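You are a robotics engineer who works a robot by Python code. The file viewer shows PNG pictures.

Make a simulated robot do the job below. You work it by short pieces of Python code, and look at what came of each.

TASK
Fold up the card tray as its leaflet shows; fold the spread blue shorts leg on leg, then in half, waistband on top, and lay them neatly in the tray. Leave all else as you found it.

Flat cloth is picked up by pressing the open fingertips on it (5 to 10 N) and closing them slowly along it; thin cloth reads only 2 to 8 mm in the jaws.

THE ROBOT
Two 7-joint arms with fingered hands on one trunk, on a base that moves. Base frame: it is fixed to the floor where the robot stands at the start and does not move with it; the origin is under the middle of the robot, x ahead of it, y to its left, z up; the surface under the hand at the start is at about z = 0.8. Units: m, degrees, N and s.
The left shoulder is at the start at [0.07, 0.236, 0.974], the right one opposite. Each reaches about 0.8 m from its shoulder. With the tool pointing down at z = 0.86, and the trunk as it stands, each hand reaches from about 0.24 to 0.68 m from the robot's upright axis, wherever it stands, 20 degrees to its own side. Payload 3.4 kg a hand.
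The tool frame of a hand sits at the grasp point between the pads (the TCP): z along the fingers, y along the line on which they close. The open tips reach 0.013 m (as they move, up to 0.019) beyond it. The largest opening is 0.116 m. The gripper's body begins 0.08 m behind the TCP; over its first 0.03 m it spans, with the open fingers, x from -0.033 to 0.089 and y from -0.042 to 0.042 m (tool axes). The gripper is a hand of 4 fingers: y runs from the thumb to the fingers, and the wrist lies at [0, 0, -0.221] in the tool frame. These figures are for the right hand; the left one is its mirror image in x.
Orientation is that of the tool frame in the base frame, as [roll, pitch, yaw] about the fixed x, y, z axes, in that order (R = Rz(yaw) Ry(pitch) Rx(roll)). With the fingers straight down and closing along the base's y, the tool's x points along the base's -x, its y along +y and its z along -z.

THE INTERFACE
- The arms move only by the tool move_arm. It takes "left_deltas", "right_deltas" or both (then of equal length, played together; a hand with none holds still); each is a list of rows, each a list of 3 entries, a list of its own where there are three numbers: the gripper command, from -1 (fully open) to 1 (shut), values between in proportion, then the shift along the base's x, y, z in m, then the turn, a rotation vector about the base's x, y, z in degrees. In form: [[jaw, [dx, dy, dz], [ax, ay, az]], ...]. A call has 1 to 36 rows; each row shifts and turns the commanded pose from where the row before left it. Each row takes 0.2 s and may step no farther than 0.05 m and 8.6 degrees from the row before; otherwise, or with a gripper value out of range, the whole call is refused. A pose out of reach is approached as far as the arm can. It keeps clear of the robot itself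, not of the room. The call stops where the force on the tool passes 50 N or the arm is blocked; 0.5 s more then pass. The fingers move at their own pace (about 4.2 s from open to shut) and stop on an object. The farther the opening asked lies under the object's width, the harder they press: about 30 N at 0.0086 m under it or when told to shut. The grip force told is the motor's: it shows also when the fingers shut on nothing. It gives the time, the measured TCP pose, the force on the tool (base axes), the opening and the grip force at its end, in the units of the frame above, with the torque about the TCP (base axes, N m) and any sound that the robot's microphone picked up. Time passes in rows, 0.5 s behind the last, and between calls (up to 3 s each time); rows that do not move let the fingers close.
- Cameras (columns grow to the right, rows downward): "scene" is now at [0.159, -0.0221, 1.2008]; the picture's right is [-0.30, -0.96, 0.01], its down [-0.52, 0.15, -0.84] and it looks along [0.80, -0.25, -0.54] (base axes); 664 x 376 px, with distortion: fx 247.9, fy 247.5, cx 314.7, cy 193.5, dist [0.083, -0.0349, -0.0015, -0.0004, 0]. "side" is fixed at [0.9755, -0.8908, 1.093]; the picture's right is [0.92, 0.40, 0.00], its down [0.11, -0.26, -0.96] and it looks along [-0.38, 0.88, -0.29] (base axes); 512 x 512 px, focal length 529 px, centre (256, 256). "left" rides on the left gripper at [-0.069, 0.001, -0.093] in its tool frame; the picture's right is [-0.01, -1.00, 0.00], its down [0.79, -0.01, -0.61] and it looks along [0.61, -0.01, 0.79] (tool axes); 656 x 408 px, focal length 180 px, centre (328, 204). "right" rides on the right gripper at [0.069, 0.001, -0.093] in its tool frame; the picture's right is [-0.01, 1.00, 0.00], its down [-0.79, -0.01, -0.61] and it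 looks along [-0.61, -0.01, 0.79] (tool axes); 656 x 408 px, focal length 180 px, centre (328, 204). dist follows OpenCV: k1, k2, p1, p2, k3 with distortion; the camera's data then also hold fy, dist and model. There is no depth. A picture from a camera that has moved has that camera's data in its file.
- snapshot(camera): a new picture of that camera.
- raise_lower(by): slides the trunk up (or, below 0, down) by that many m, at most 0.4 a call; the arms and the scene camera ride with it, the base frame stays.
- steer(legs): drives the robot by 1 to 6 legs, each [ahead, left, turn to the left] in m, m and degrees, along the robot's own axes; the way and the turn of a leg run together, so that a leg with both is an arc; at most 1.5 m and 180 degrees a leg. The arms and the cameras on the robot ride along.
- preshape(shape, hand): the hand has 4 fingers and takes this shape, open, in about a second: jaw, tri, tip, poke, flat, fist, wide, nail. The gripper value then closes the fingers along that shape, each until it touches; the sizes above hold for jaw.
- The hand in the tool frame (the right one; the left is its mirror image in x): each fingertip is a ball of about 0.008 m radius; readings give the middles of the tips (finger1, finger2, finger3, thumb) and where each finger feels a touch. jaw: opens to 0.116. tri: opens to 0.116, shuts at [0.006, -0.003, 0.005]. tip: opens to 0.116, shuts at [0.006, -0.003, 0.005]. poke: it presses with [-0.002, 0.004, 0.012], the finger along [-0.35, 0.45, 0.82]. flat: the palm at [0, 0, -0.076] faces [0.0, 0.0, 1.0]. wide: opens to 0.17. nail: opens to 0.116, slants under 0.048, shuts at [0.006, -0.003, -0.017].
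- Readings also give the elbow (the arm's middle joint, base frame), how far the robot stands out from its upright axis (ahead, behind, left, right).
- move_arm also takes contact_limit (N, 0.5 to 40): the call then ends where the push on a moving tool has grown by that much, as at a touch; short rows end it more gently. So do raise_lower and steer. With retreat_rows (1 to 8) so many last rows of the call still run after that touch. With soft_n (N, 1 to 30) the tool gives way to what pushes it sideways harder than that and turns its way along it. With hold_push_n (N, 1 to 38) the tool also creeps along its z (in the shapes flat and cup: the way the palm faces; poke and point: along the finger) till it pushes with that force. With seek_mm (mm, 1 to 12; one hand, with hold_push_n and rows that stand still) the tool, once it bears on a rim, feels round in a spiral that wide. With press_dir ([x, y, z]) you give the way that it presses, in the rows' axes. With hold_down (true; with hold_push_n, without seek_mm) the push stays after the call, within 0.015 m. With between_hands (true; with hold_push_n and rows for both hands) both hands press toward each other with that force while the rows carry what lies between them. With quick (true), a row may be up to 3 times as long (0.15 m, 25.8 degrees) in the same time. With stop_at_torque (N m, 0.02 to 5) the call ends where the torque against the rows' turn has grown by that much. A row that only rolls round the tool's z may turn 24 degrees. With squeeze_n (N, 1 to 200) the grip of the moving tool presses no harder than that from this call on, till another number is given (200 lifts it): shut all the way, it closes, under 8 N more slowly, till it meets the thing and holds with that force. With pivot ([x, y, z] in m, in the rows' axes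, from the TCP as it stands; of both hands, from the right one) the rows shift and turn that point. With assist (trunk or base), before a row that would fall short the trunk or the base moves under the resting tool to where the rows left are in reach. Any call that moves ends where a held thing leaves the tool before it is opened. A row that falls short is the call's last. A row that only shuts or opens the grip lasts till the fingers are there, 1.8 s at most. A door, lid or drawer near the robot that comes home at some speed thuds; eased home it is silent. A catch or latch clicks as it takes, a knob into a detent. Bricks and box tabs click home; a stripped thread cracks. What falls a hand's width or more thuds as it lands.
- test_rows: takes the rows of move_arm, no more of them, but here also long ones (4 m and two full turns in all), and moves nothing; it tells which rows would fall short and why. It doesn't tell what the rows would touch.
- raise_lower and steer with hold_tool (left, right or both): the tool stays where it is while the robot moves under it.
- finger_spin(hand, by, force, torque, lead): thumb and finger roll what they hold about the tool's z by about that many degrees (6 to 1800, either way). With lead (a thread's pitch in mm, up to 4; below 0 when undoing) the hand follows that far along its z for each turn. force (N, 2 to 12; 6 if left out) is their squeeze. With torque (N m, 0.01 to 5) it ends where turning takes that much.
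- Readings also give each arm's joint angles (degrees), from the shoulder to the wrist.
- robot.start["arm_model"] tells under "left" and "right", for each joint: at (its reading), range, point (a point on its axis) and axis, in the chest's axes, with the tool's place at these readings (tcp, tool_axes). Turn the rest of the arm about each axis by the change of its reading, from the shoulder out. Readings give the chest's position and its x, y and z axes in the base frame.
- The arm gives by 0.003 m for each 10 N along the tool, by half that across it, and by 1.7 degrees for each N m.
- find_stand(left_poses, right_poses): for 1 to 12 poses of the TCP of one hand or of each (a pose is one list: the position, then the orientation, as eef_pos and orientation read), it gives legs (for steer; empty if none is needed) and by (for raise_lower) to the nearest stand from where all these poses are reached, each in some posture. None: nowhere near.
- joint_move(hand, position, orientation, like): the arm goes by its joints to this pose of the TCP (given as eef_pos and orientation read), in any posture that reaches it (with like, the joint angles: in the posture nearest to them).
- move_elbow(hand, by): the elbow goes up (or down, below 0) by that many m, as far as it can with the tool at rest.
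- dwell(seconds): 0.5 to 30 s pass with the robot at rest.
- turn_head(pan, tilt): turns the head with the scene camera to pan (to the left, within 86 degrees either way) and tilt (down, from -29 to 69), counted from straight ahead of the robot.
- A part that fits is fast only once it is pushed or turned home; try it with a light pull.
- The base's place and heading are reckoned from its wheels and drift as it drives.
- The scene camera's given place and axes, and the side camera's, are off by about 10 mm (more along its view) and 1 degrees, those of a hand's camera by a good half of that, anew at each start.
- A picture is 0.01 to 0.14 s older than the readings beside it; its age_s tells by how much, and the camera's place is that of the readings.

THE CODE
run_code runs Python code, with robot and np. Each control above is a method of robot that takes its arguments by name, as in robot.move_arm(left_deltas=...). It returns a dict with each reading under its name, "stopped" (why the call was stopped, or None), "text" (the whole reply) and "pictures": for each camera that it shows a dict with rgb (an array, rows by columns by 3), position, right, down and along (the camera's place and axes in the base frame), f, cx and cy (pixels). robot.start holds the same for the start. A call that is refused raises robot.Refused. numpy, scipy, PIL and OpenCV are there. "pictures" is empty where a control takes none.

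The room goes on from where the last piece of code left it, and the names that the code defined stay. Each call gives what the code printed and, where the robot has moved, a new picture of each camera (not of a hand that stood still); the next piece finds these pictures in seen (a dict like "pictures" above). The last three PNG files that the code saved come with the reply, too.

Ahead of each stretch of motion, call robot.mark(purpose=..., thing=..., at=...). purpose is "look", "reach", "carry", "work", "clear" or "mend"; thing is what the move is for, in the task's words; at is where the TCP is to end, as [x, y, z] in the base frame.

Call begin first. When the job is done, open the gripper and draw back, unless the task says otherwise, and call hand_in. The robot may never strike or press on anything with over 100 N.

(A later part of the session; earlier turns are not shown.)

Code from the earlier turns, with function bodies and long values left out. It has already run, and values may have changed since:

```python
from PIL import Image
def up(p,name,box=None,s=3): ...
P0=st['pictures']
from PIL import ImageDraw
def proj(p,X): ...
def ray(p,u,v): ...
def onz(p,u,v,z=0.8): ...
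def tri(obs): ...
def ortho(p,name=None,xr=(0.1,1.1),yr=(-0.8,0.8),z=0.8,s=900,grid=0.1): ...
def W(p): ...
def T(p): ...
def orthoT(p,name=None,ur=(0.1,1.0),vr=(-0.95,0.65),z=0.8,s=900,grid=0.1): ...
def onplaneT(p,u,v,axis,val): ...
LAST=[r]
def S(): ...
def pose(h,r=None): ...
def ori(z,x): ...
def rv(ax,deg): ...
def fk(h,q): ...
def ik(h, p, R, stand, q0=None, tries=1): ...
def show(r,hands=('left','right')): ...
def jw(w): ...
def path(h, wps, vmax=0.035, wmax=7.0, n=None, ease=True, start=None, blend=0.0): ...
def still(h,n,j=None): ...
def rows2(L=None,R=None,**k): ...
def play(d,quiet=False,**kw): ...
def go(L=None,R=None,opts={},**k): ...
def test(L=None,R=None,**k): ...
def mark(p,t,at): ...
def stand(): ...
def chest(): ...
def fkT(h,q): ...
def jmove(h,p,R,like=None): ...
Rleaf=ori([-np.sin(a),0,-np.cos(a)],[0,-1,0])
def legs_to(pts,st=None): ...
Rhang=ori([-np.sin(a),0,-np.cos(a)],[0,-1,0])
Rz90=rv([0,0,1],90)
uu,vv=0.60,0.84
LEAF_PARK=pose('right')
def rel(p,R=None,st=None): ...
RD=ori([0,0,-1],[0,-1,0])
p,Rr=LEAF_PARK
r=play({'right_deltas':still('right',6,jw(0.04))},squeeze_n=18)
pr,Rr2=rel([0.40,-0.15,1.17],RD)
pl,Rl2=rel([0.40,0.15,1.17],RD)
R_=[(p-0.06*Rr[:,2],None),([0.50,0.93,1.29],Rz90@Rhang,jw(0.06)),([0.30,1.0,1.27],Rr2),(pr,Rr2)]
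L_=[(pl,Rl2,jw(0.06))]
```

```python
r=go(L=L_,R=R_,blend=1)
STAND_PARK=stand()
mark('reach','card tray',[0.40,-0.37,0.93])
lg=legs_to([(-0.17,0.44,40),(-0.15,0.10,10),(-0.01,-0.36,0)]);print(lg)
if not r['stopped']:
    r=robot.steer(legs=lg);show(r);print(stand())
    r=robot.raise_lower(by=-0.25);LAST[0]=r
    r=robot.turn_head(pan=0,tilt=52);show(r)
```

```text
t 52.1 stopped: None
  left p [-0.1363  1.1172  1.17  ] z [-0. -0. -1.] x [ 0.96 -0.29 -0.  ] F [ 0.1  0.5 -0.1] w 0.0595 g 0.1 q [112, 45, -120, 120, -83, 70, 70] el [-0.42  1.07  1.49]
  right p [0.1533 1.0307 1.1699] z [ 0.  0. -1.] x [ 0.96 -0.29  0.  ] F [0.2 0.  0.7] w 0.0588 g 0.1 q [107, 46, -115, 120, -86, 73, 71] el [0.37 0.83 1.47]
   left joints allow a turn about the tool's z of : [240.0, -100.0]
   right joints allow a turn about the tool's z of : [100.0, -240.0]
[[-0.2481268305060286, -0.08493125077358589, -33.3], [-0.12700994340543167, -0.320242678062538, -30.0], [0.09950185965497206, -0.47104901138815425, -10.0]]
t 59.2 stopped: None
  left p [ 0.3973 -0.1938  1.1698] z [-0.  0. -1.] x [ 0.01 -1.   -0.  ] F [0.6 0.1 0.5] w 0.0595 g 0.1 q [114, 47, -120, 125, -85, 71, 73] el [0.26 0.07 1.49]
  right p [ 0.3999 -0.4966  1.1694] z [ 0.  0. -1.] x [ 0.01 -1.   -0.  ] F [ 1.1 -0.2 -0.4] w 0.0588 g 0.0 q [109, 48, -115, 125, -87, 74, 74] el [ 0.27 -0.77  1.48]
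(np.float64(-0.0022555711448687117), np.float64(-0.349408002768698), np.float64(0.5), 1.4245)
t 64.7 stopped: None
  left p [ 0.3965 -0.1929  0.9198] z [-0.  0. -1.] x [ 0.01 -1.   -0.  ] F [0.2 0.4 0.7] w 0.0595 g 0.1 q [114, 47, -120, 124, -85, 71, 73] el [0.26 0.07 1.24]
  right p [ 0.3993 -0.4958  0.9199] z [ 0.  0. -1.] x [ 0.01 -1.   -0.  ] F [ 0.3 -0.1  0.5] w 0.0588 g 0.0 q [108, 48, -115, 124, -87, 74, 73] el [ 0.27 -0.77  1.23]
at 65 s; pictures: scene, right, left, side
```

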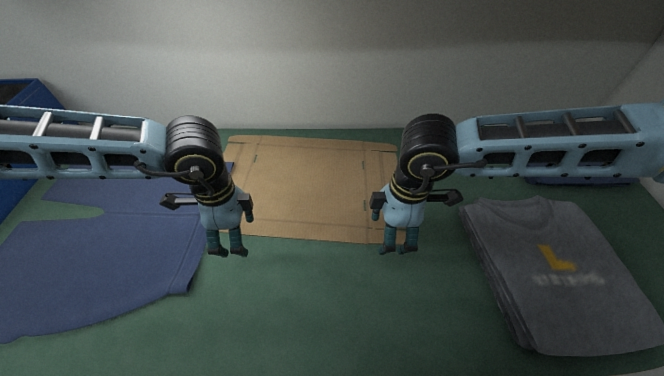

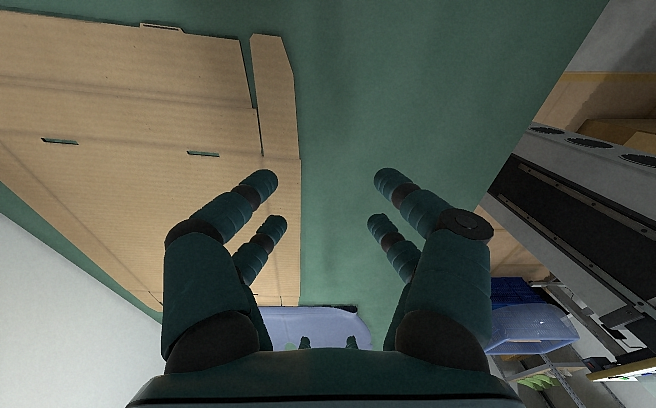

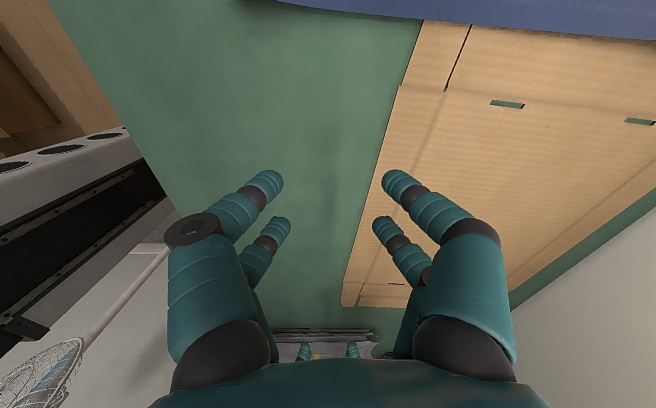

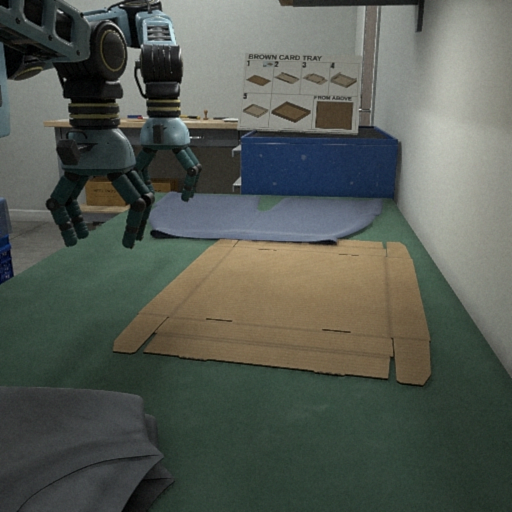

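```python
P7=dict(seen)
orthoT(P7['right'],'a.png',ur=(0.15,0.9),vr=(-0.75,0.05),z=0.803,s=1600,grid=0.05)
orthoT(P7['left'],'b.png',ur=(0.15,0.9),vr=(-0.75,0.05),z=0.803,s=1600,grid=0.05)
up(P7['right'],'c.png',(0,0,330,200),4.5)
```

```text
at 65 s; pictures: a.png, b.png, c.png
```

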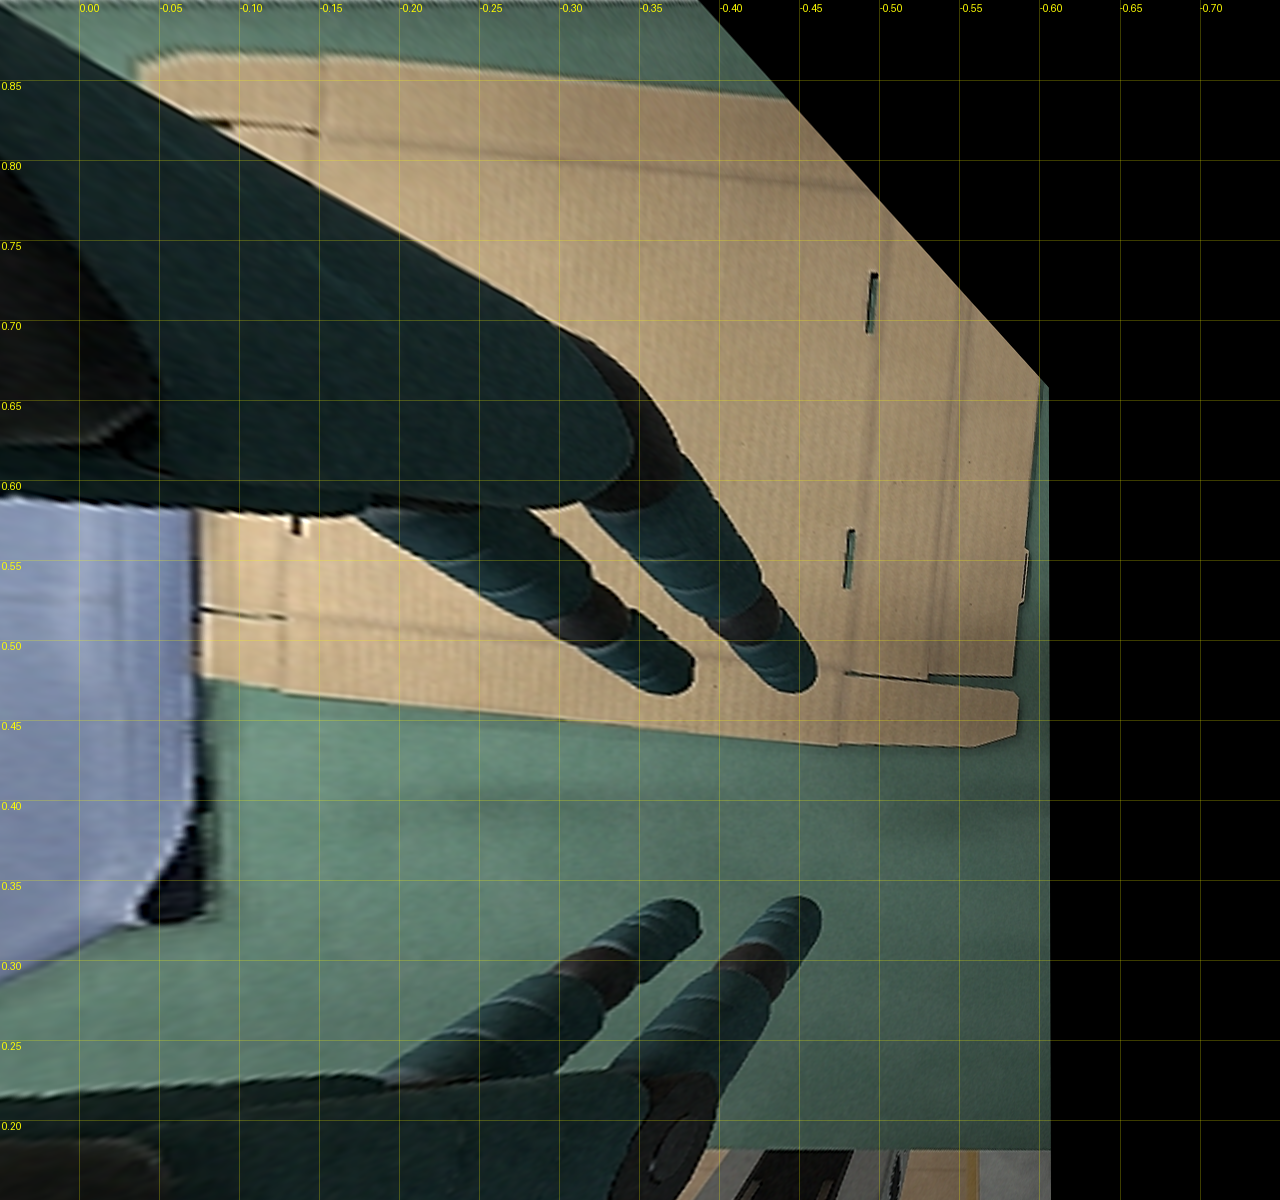

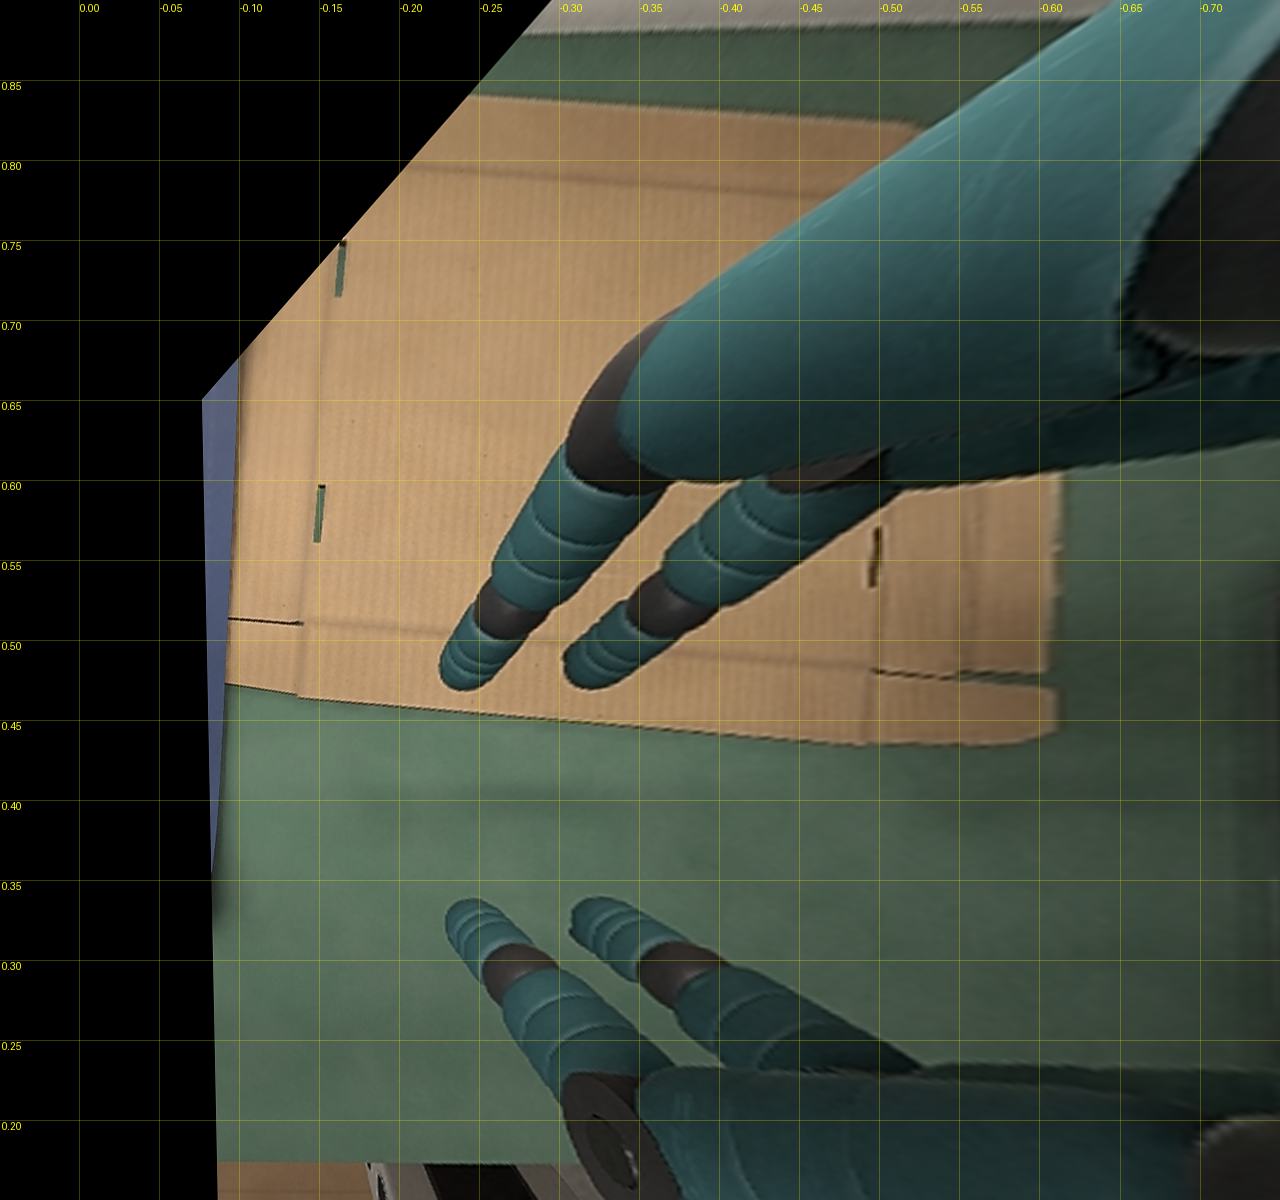

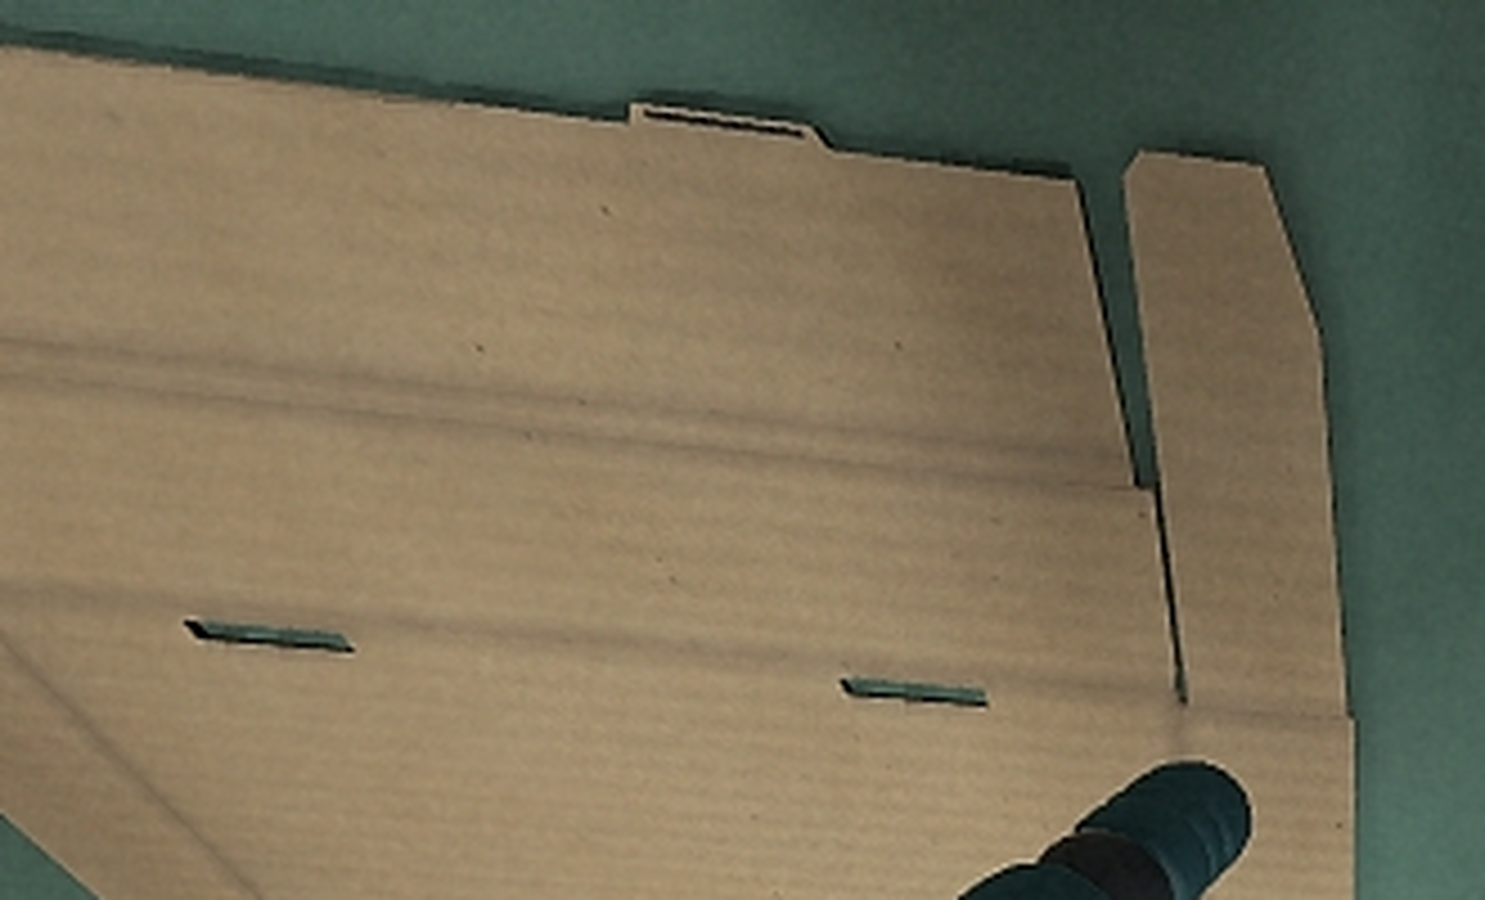

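```python
orthoT(P7['scene'],'a.png',ur=(0.15,0.9),vr=(-1.0,0.3),z=0.808,s=1100,grid=0.05)
mark('reach','card tray',[0.56,-0.43,0.825])
L_=[([0.53,-0.21,0.87],RD),([0.565,-0.215,0.84],RD)];R_=[([0.52,-0.44,0.87],RD),([0.55,-0.43,0.84],RD)]
test(L=L_,R=R_)
r=go(L=L_,R=R_,blend=1)
print(r['left_fingertips'],r['right_fingertips'])
```

```text
7 rows: every row is in reach
left fingertips at the last pose, as now bent (base frame): [[0.56, -0.034, 0.835], [0.572, -0.07, 0.835], [0.644, -0.048, 0.835], [0.633, -0.011, 0.835]]
right fingertips at the last pose, as now bent (base frame): [[0.621, -0.28, 0.836], [0.609, -0.243, 0.836], [0.681, -0.222, 0.836], [0.693, -0.258, 0.836]]
t 66.6 stopped: None
  left p [ 0.5634 -0.2145  0.84  ] z [-0. -0. -1.] x [-0. -1.  0.] F [ 0.7 -0.3  0.3] w 0.0598 g 0.0 q [94, 23, -116, 73, -80, 67, 47] el [ 0.33 -0.03  1.18]
  right p [ 0.5483 -0.4298  0.8396] z [ 0. -0. -1.] x [ 0. -1.  0.] F [ 0.5 -0.1  0.5] w 0.0588 g 0.1 q [91, 19, -112, 74, -84, 70, 54] el [ 0.34 -0.65  1.17]
   left joints allow a turn about the tool's z of : [210.0, -130.0]
   right joints allow a turn about the tool's z of : [120.0, -220.0]
[[-0.02, 0.0387, 0.0049], [0.0197, 0.0382, 0.0048], [0.019, -0.0378, 0.0045], [-0.019, -0.0378, 0.0049]] [[0.0191, 0.0366, 0.0034], [-0.0189, 0.0376, 0.0045], [-0.0185, -0.037, 0.0039], [0.0191, -0.0376, 0.0039]]
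at 67 s; pictures: scene, right, left, side, a.png
```

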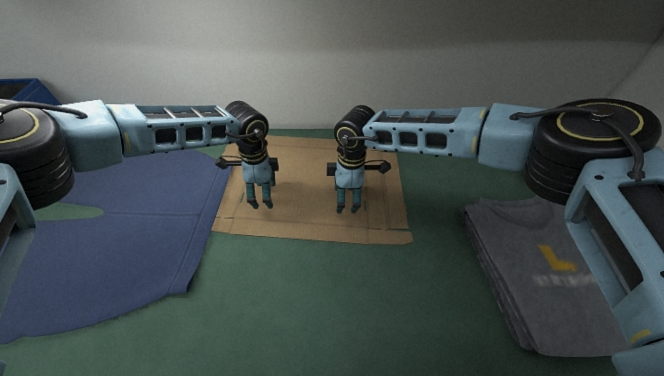

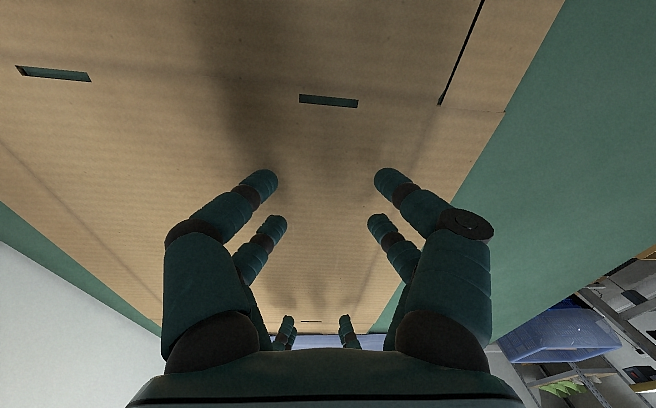

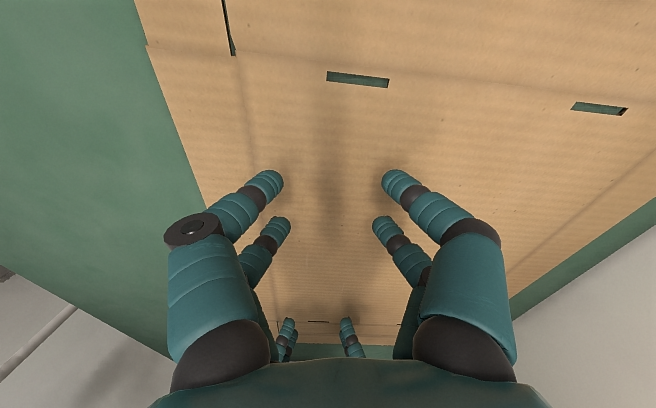

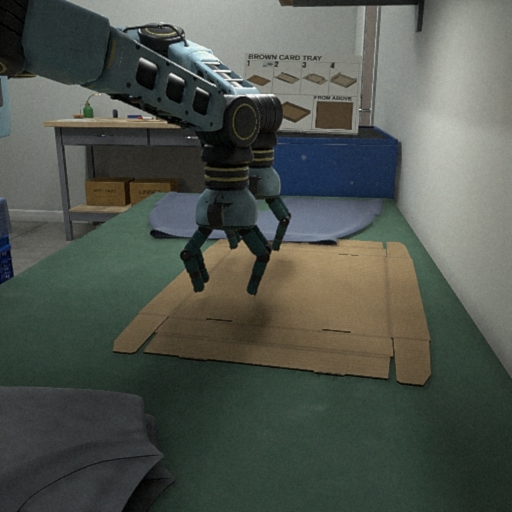

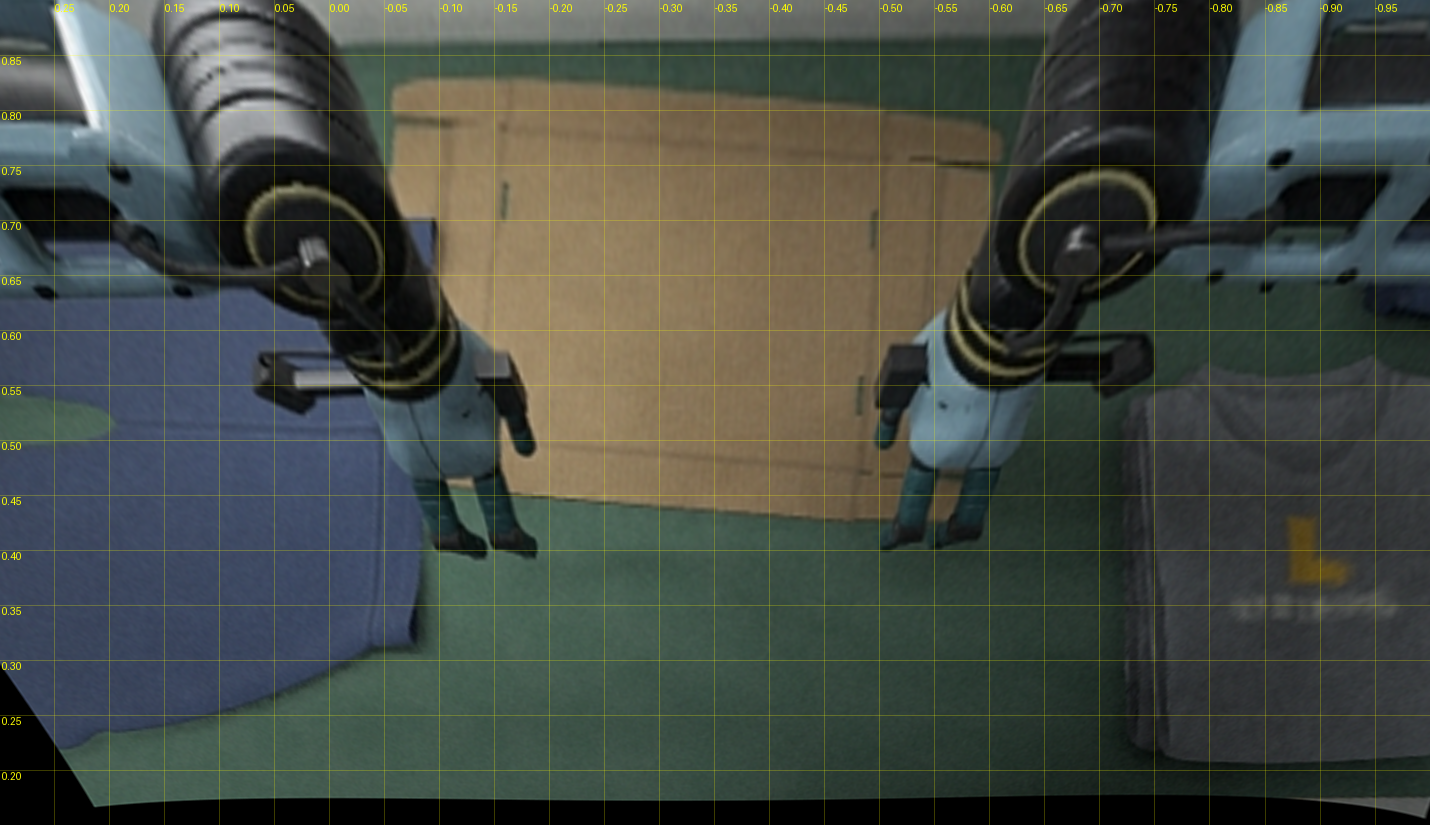

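```python
P8=dict(seen)
r=go(L=[([0.565,-0.215,0.812],RD)],R=[([0.55,-0.43,0.812],RD)],vmax=0.003,opts=dict(contact_limit=4))
```

```text
t 69.4 stopped: stopped in row 11 (right hand): the force on the tool changed by as much as was asked; the commanded pose now lies on the row's line, as far along as the tool got
  left p [ 0.5653 -0.2152  0.8164] z [ 0.  0. -1.] x [-0. -1.  0.] F [ 0.5 -0.6  1.8] w 0.0598 g 0.0 q [91, 21, -116, 70, -80, 65, 46] el [ 0.33 -0.04  1.16]
  right p [ 0.5499 -0.4306  0.8172] z [ 0.  0. -1.] x [ 0. -1. -0.] F [0.2 0.4 2.2] w 0.0598 g 0.0 q [89, 18, -112, 72, -85, 67, 54] el [ 0.34 -0.64  1.16]
   left_touch : [None, None, [0.0193, -0.0422, 0.0127], [-0.0186, -0.0418, 0.0126]]
   right_touch : [[0.0178, 0.0416, 0.0143], [-0.0193, 0.0419, 0.0148], [-0.0189, -0.0407, 0.0144], None]
   left joints allow a turn about the tool's z of : [210.0, -130.0]
   right joints allow a turn about the tool's z of : [120.0, -220.0]
   stopped in row 11 (right hand) : the force on the tool changed by as much as was asked; the commanded pose now lies on the row's line, as far along as the tool got
at 69 s; pictures: scene, right, left, side
```

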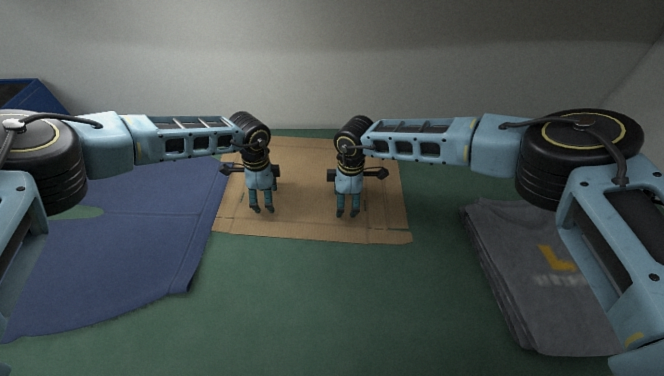

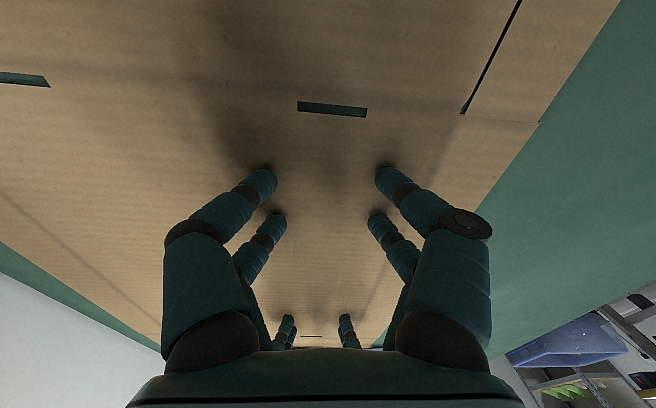

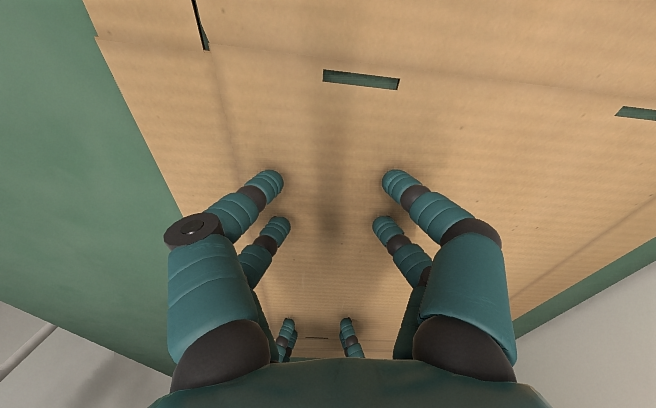

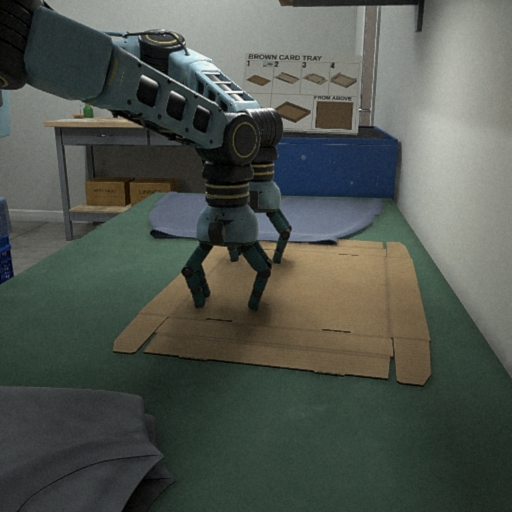

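```python
P9=dict(seen)
def zoom(p,box,s,name=None,step=10):
    im=Image.fromarray(p['rgb']).crop(box);im=im.resize((int(im.width*s),int(im.height*s)),Image.BICUBIC);d=ImageDraw.Draw(im,'RGBA')
    for x in range(-(-box[0]//step)*step,box[2],step):
        X=(x-box[0])*s;d.line([(X,0),(X,6)],fill=(255,255,0,255))
        if x%(2*step)==0:d.text((X+2,6),str(x),fill=(255,255,0))
    for y in range(-(-box[1]//step)*step,box[3],step):
        Y=(y-box[1])*s;d.line([(0,Y),(6,Y)],fill=(255,255,0,255))
        if y%(2*step)==0:d.text((8,Y-4),str(y),fill=(255,255,0))
    if name: im.save(name)
    return im
def stack(ims,name,horiz=False):
    if horiz:
        o=Image.new('RGB',(sum(i.width for i in ims),max(i.height for i in ims)));x=0
        for i in ims:o.paste(i,(x,0));x+=i.width
    else:
        o=Image.new('RGB',(max(i.width for i in ims),sum(i.height for i in ims)));y=0
        for i in ims:o.paste(i,(0,y));y+=i.height
    o.save(name)
# card mask: brown against green/dark
def cardness(p):
    a=p['rgb'].astype(np.float32)+3
    return (a[...,0]-a[...,1])/(a[...,0]+a[...,1])
stack([Image.fromarray(np.clip((cardness(p)+0.2)/0.35*255,0,255).astype(np.uint8)).convert('RGB') for p in (P7['right'],P7['left'],P8['right'])],'a.png')
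stack([zoom(P7['left'],(330,0,656,140),4),zoom(P7['left'],(300,250,626,330),4),zoom(P7['right'],(100,260,426,330),4)],'b.png')
```

```text
at 69 s; pictures: a.png, b.png
```

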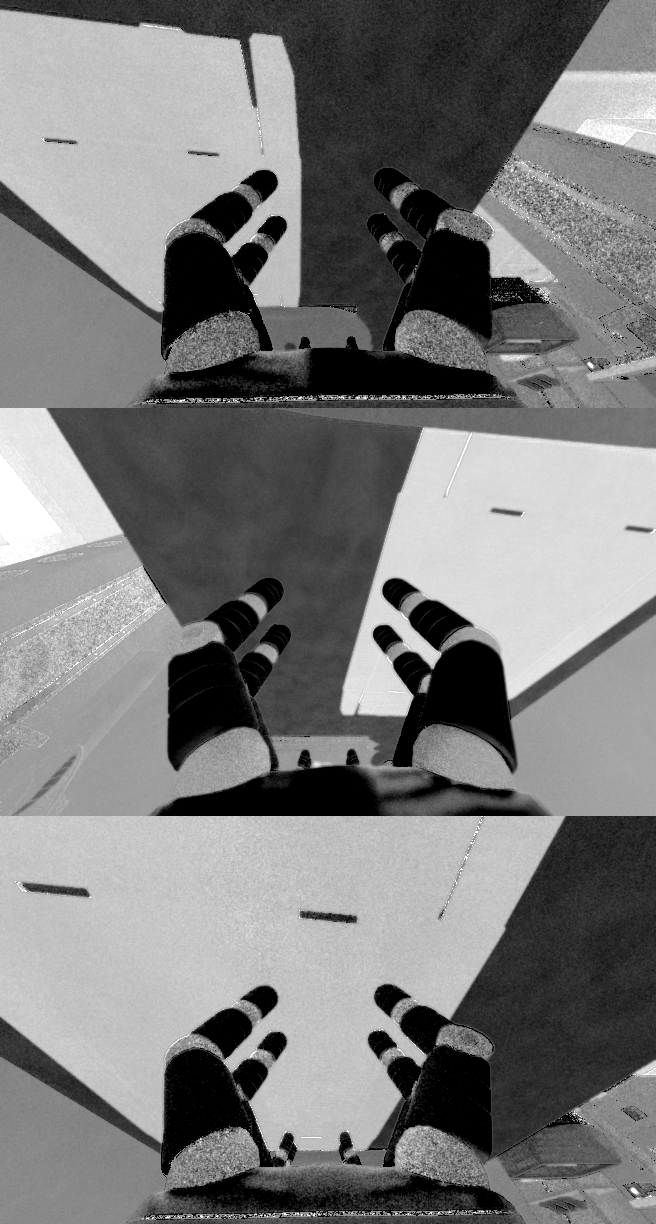

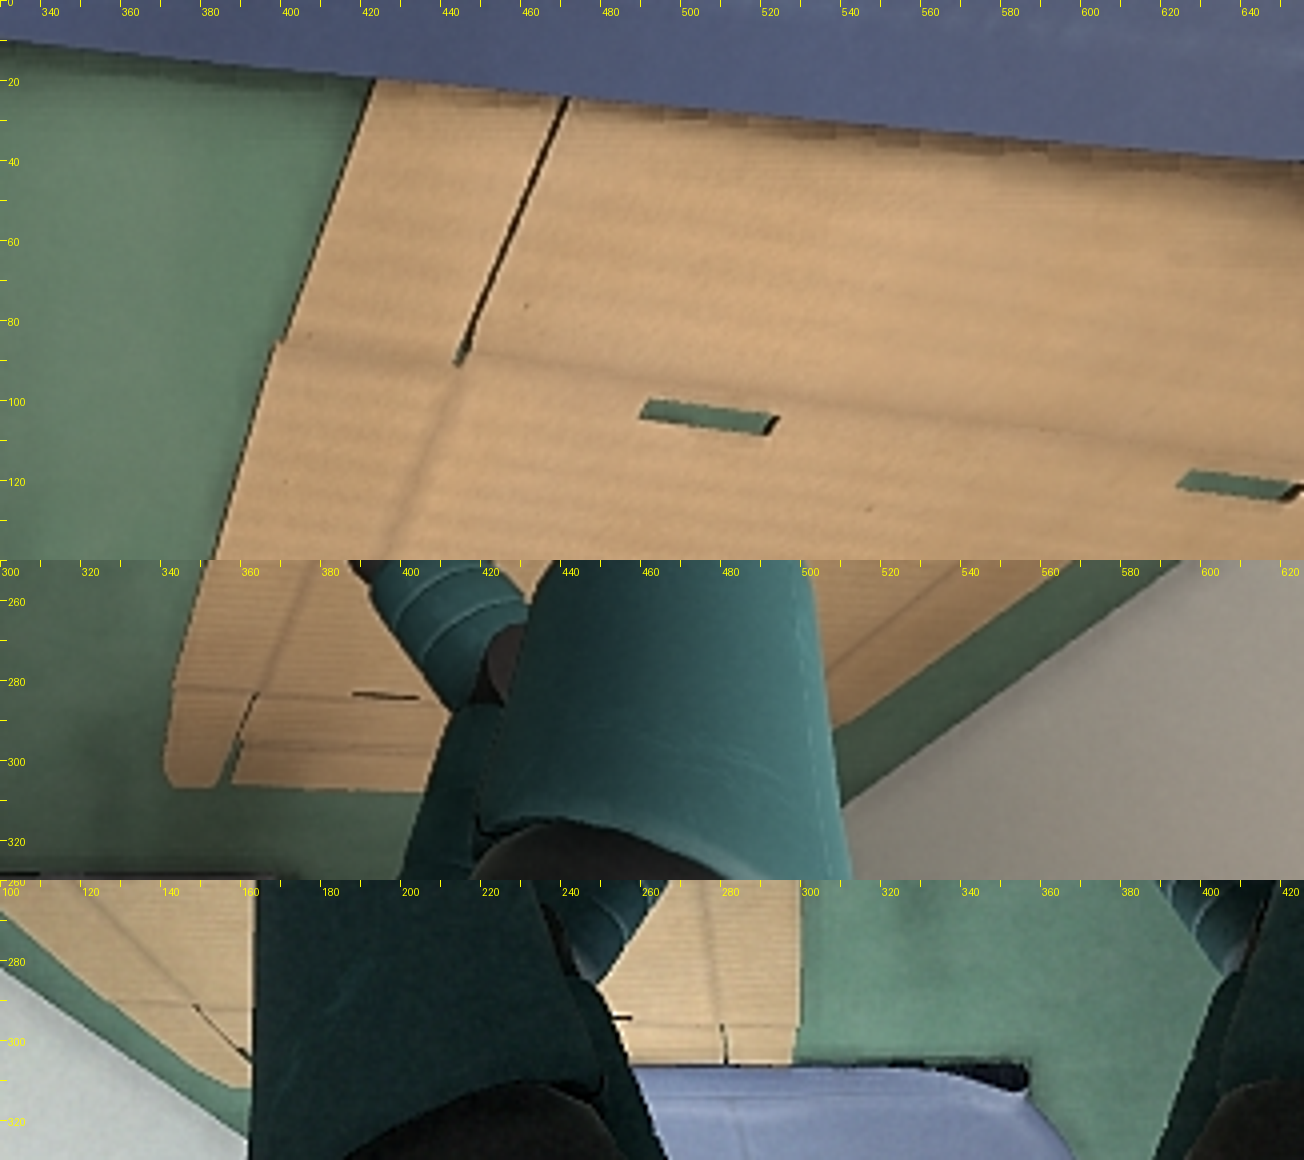

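```python
stack([zoom(P8['right'],(0,50,120,100),4),zoom(P8['right'],(280,80,530,130),4),zoom(P8['right'],(280,305,400,345),4),zoom(P9['right'],(280,90,560,135),4),zoom(P9['right'],(280,320,400,350),4)],'a.png')
stack([zoom(P8['left'],(130,30,410,100),4),zoom(P8['left'],(550,90,656,125),4),zoom(P8['left'],(260,305,420,345),4),zoom(P9['left'],(80,25,410,100),4),zoom(P9['left'],(260,320,420,355),4)],'b.png')
stack([zoom(P7['scene'],(200,125,430,250),5),zoom(P0['side'],(200,230,450,270),5)],'c.png')
```

```text
at 69 s; pictures: a.png, b.png, c.png
```

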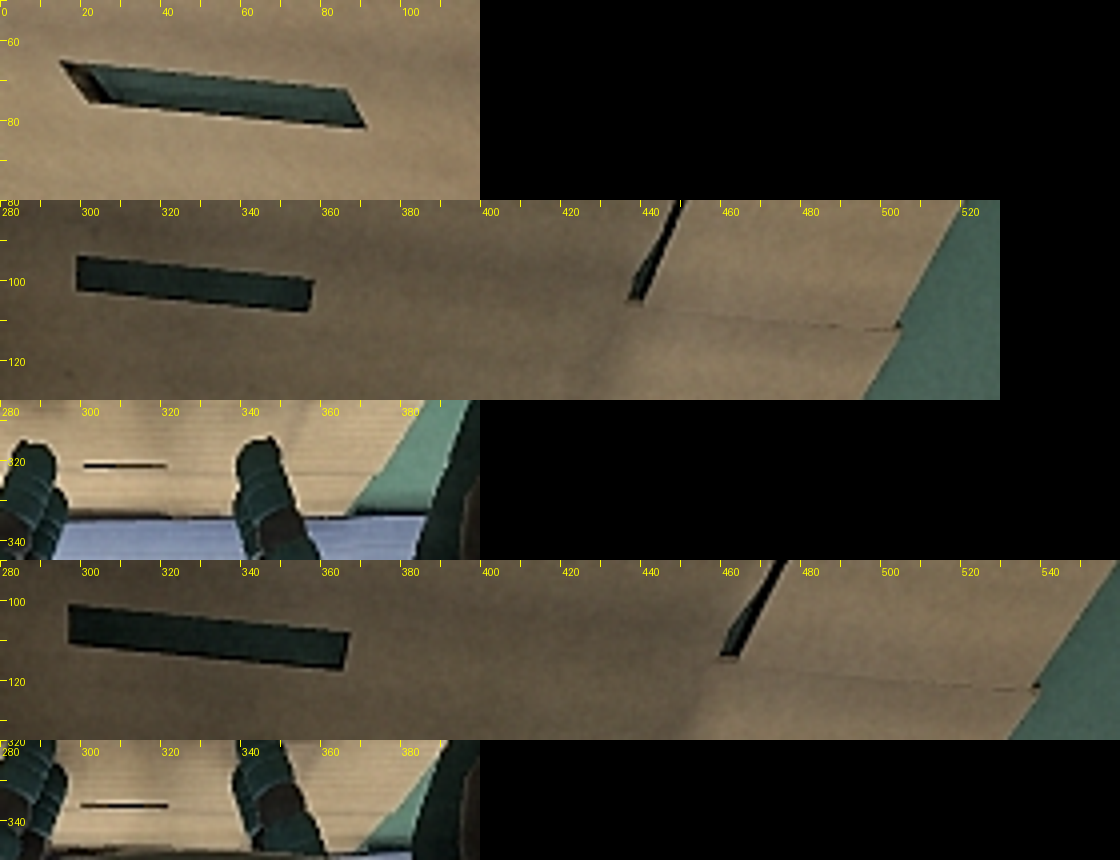

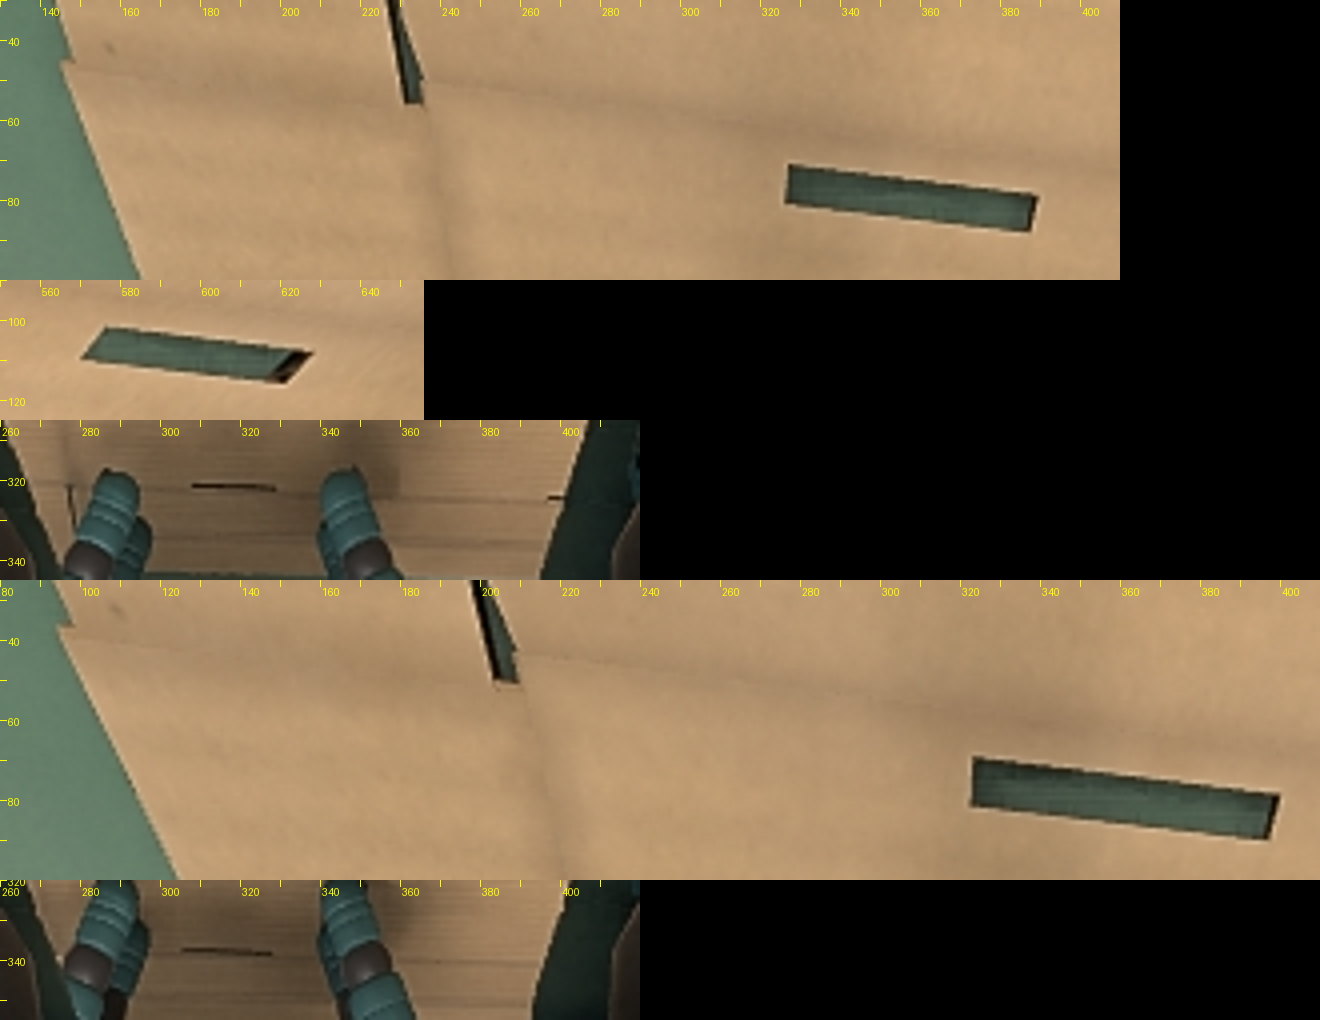

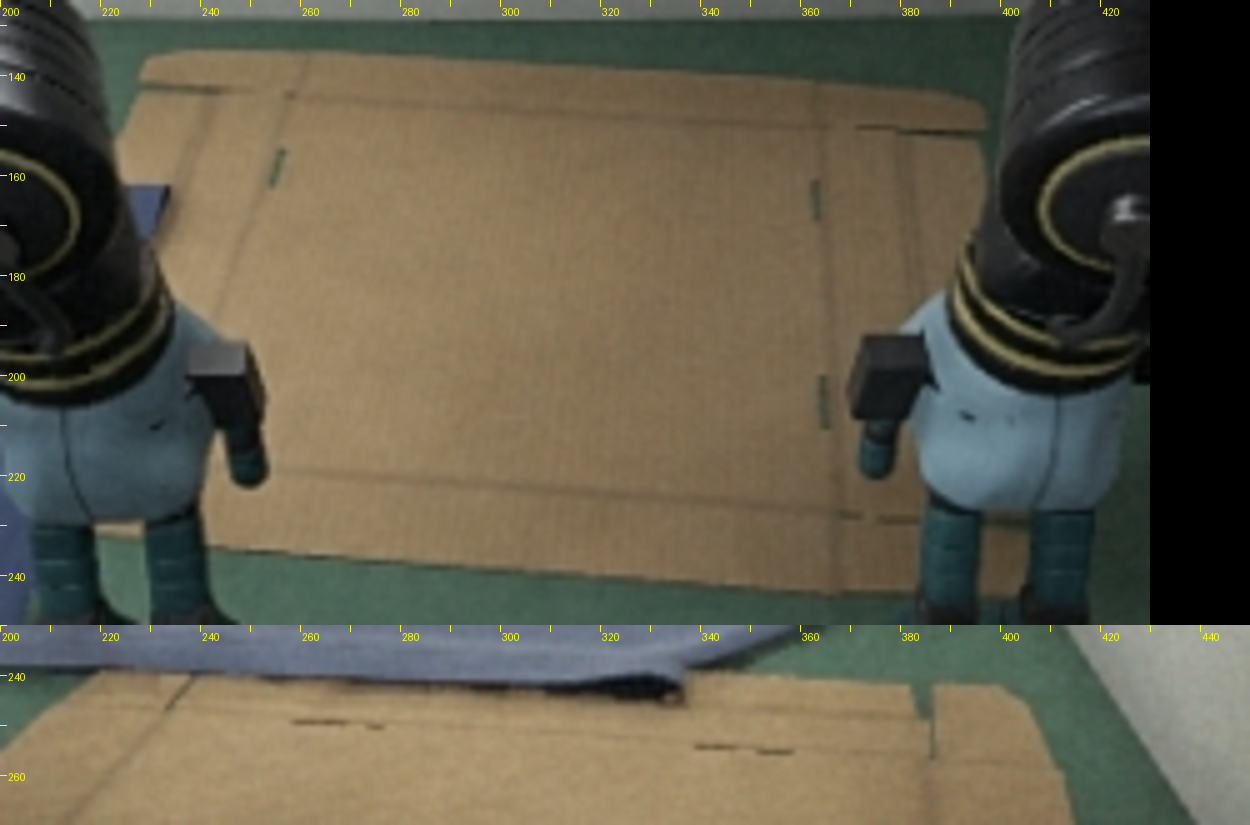

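```python
def tipsT(h,r=None):
    r=r or S();p,R=pose(h,r);return p+np.array(r[h+'_fingertips'])@R.T
def drawpts(im,p,box,s,pts,rad=None,col=(255,0,0)):
    d=ImageDraw.Draw(im)
    for X in pts:
        uv=proj(p,W(X))
        if np.isnan(uv).any():continue
        x,y=(uv-box[:2])*s
        q=3 if rad is None else rad*p['f']/((W(X)-p['position'])@p['along'])*s
        d.ellipse([x-q,y-q,x+q,y+q],outline=col)
    return im
R9=S();ims=[]
for h in ('right','left'):
    box=np.array((230,150,430,350));im=zoom(P9[h],tuple(box),3.6)
    drawpts(im,P9[h],box,3.6,np.r_[tipsT('left'),tipsT('right')],0.008);ims.append(im)
    print(h,proj(P9[h],W(tipsT(h))))
stack(ims,'a.png',True)
```

```text
right [[391.8733 169.8173]
 [381.061  219.8118]
 [277.4269 219.152 ]
 [264.9655 172.7296]]
left [[262.0968 171.3955]
 [274.2604 220.9043]
 [378.909  221.3122]
 [390.2673 174.1463]]
at 69 s; pictures: a.png
```

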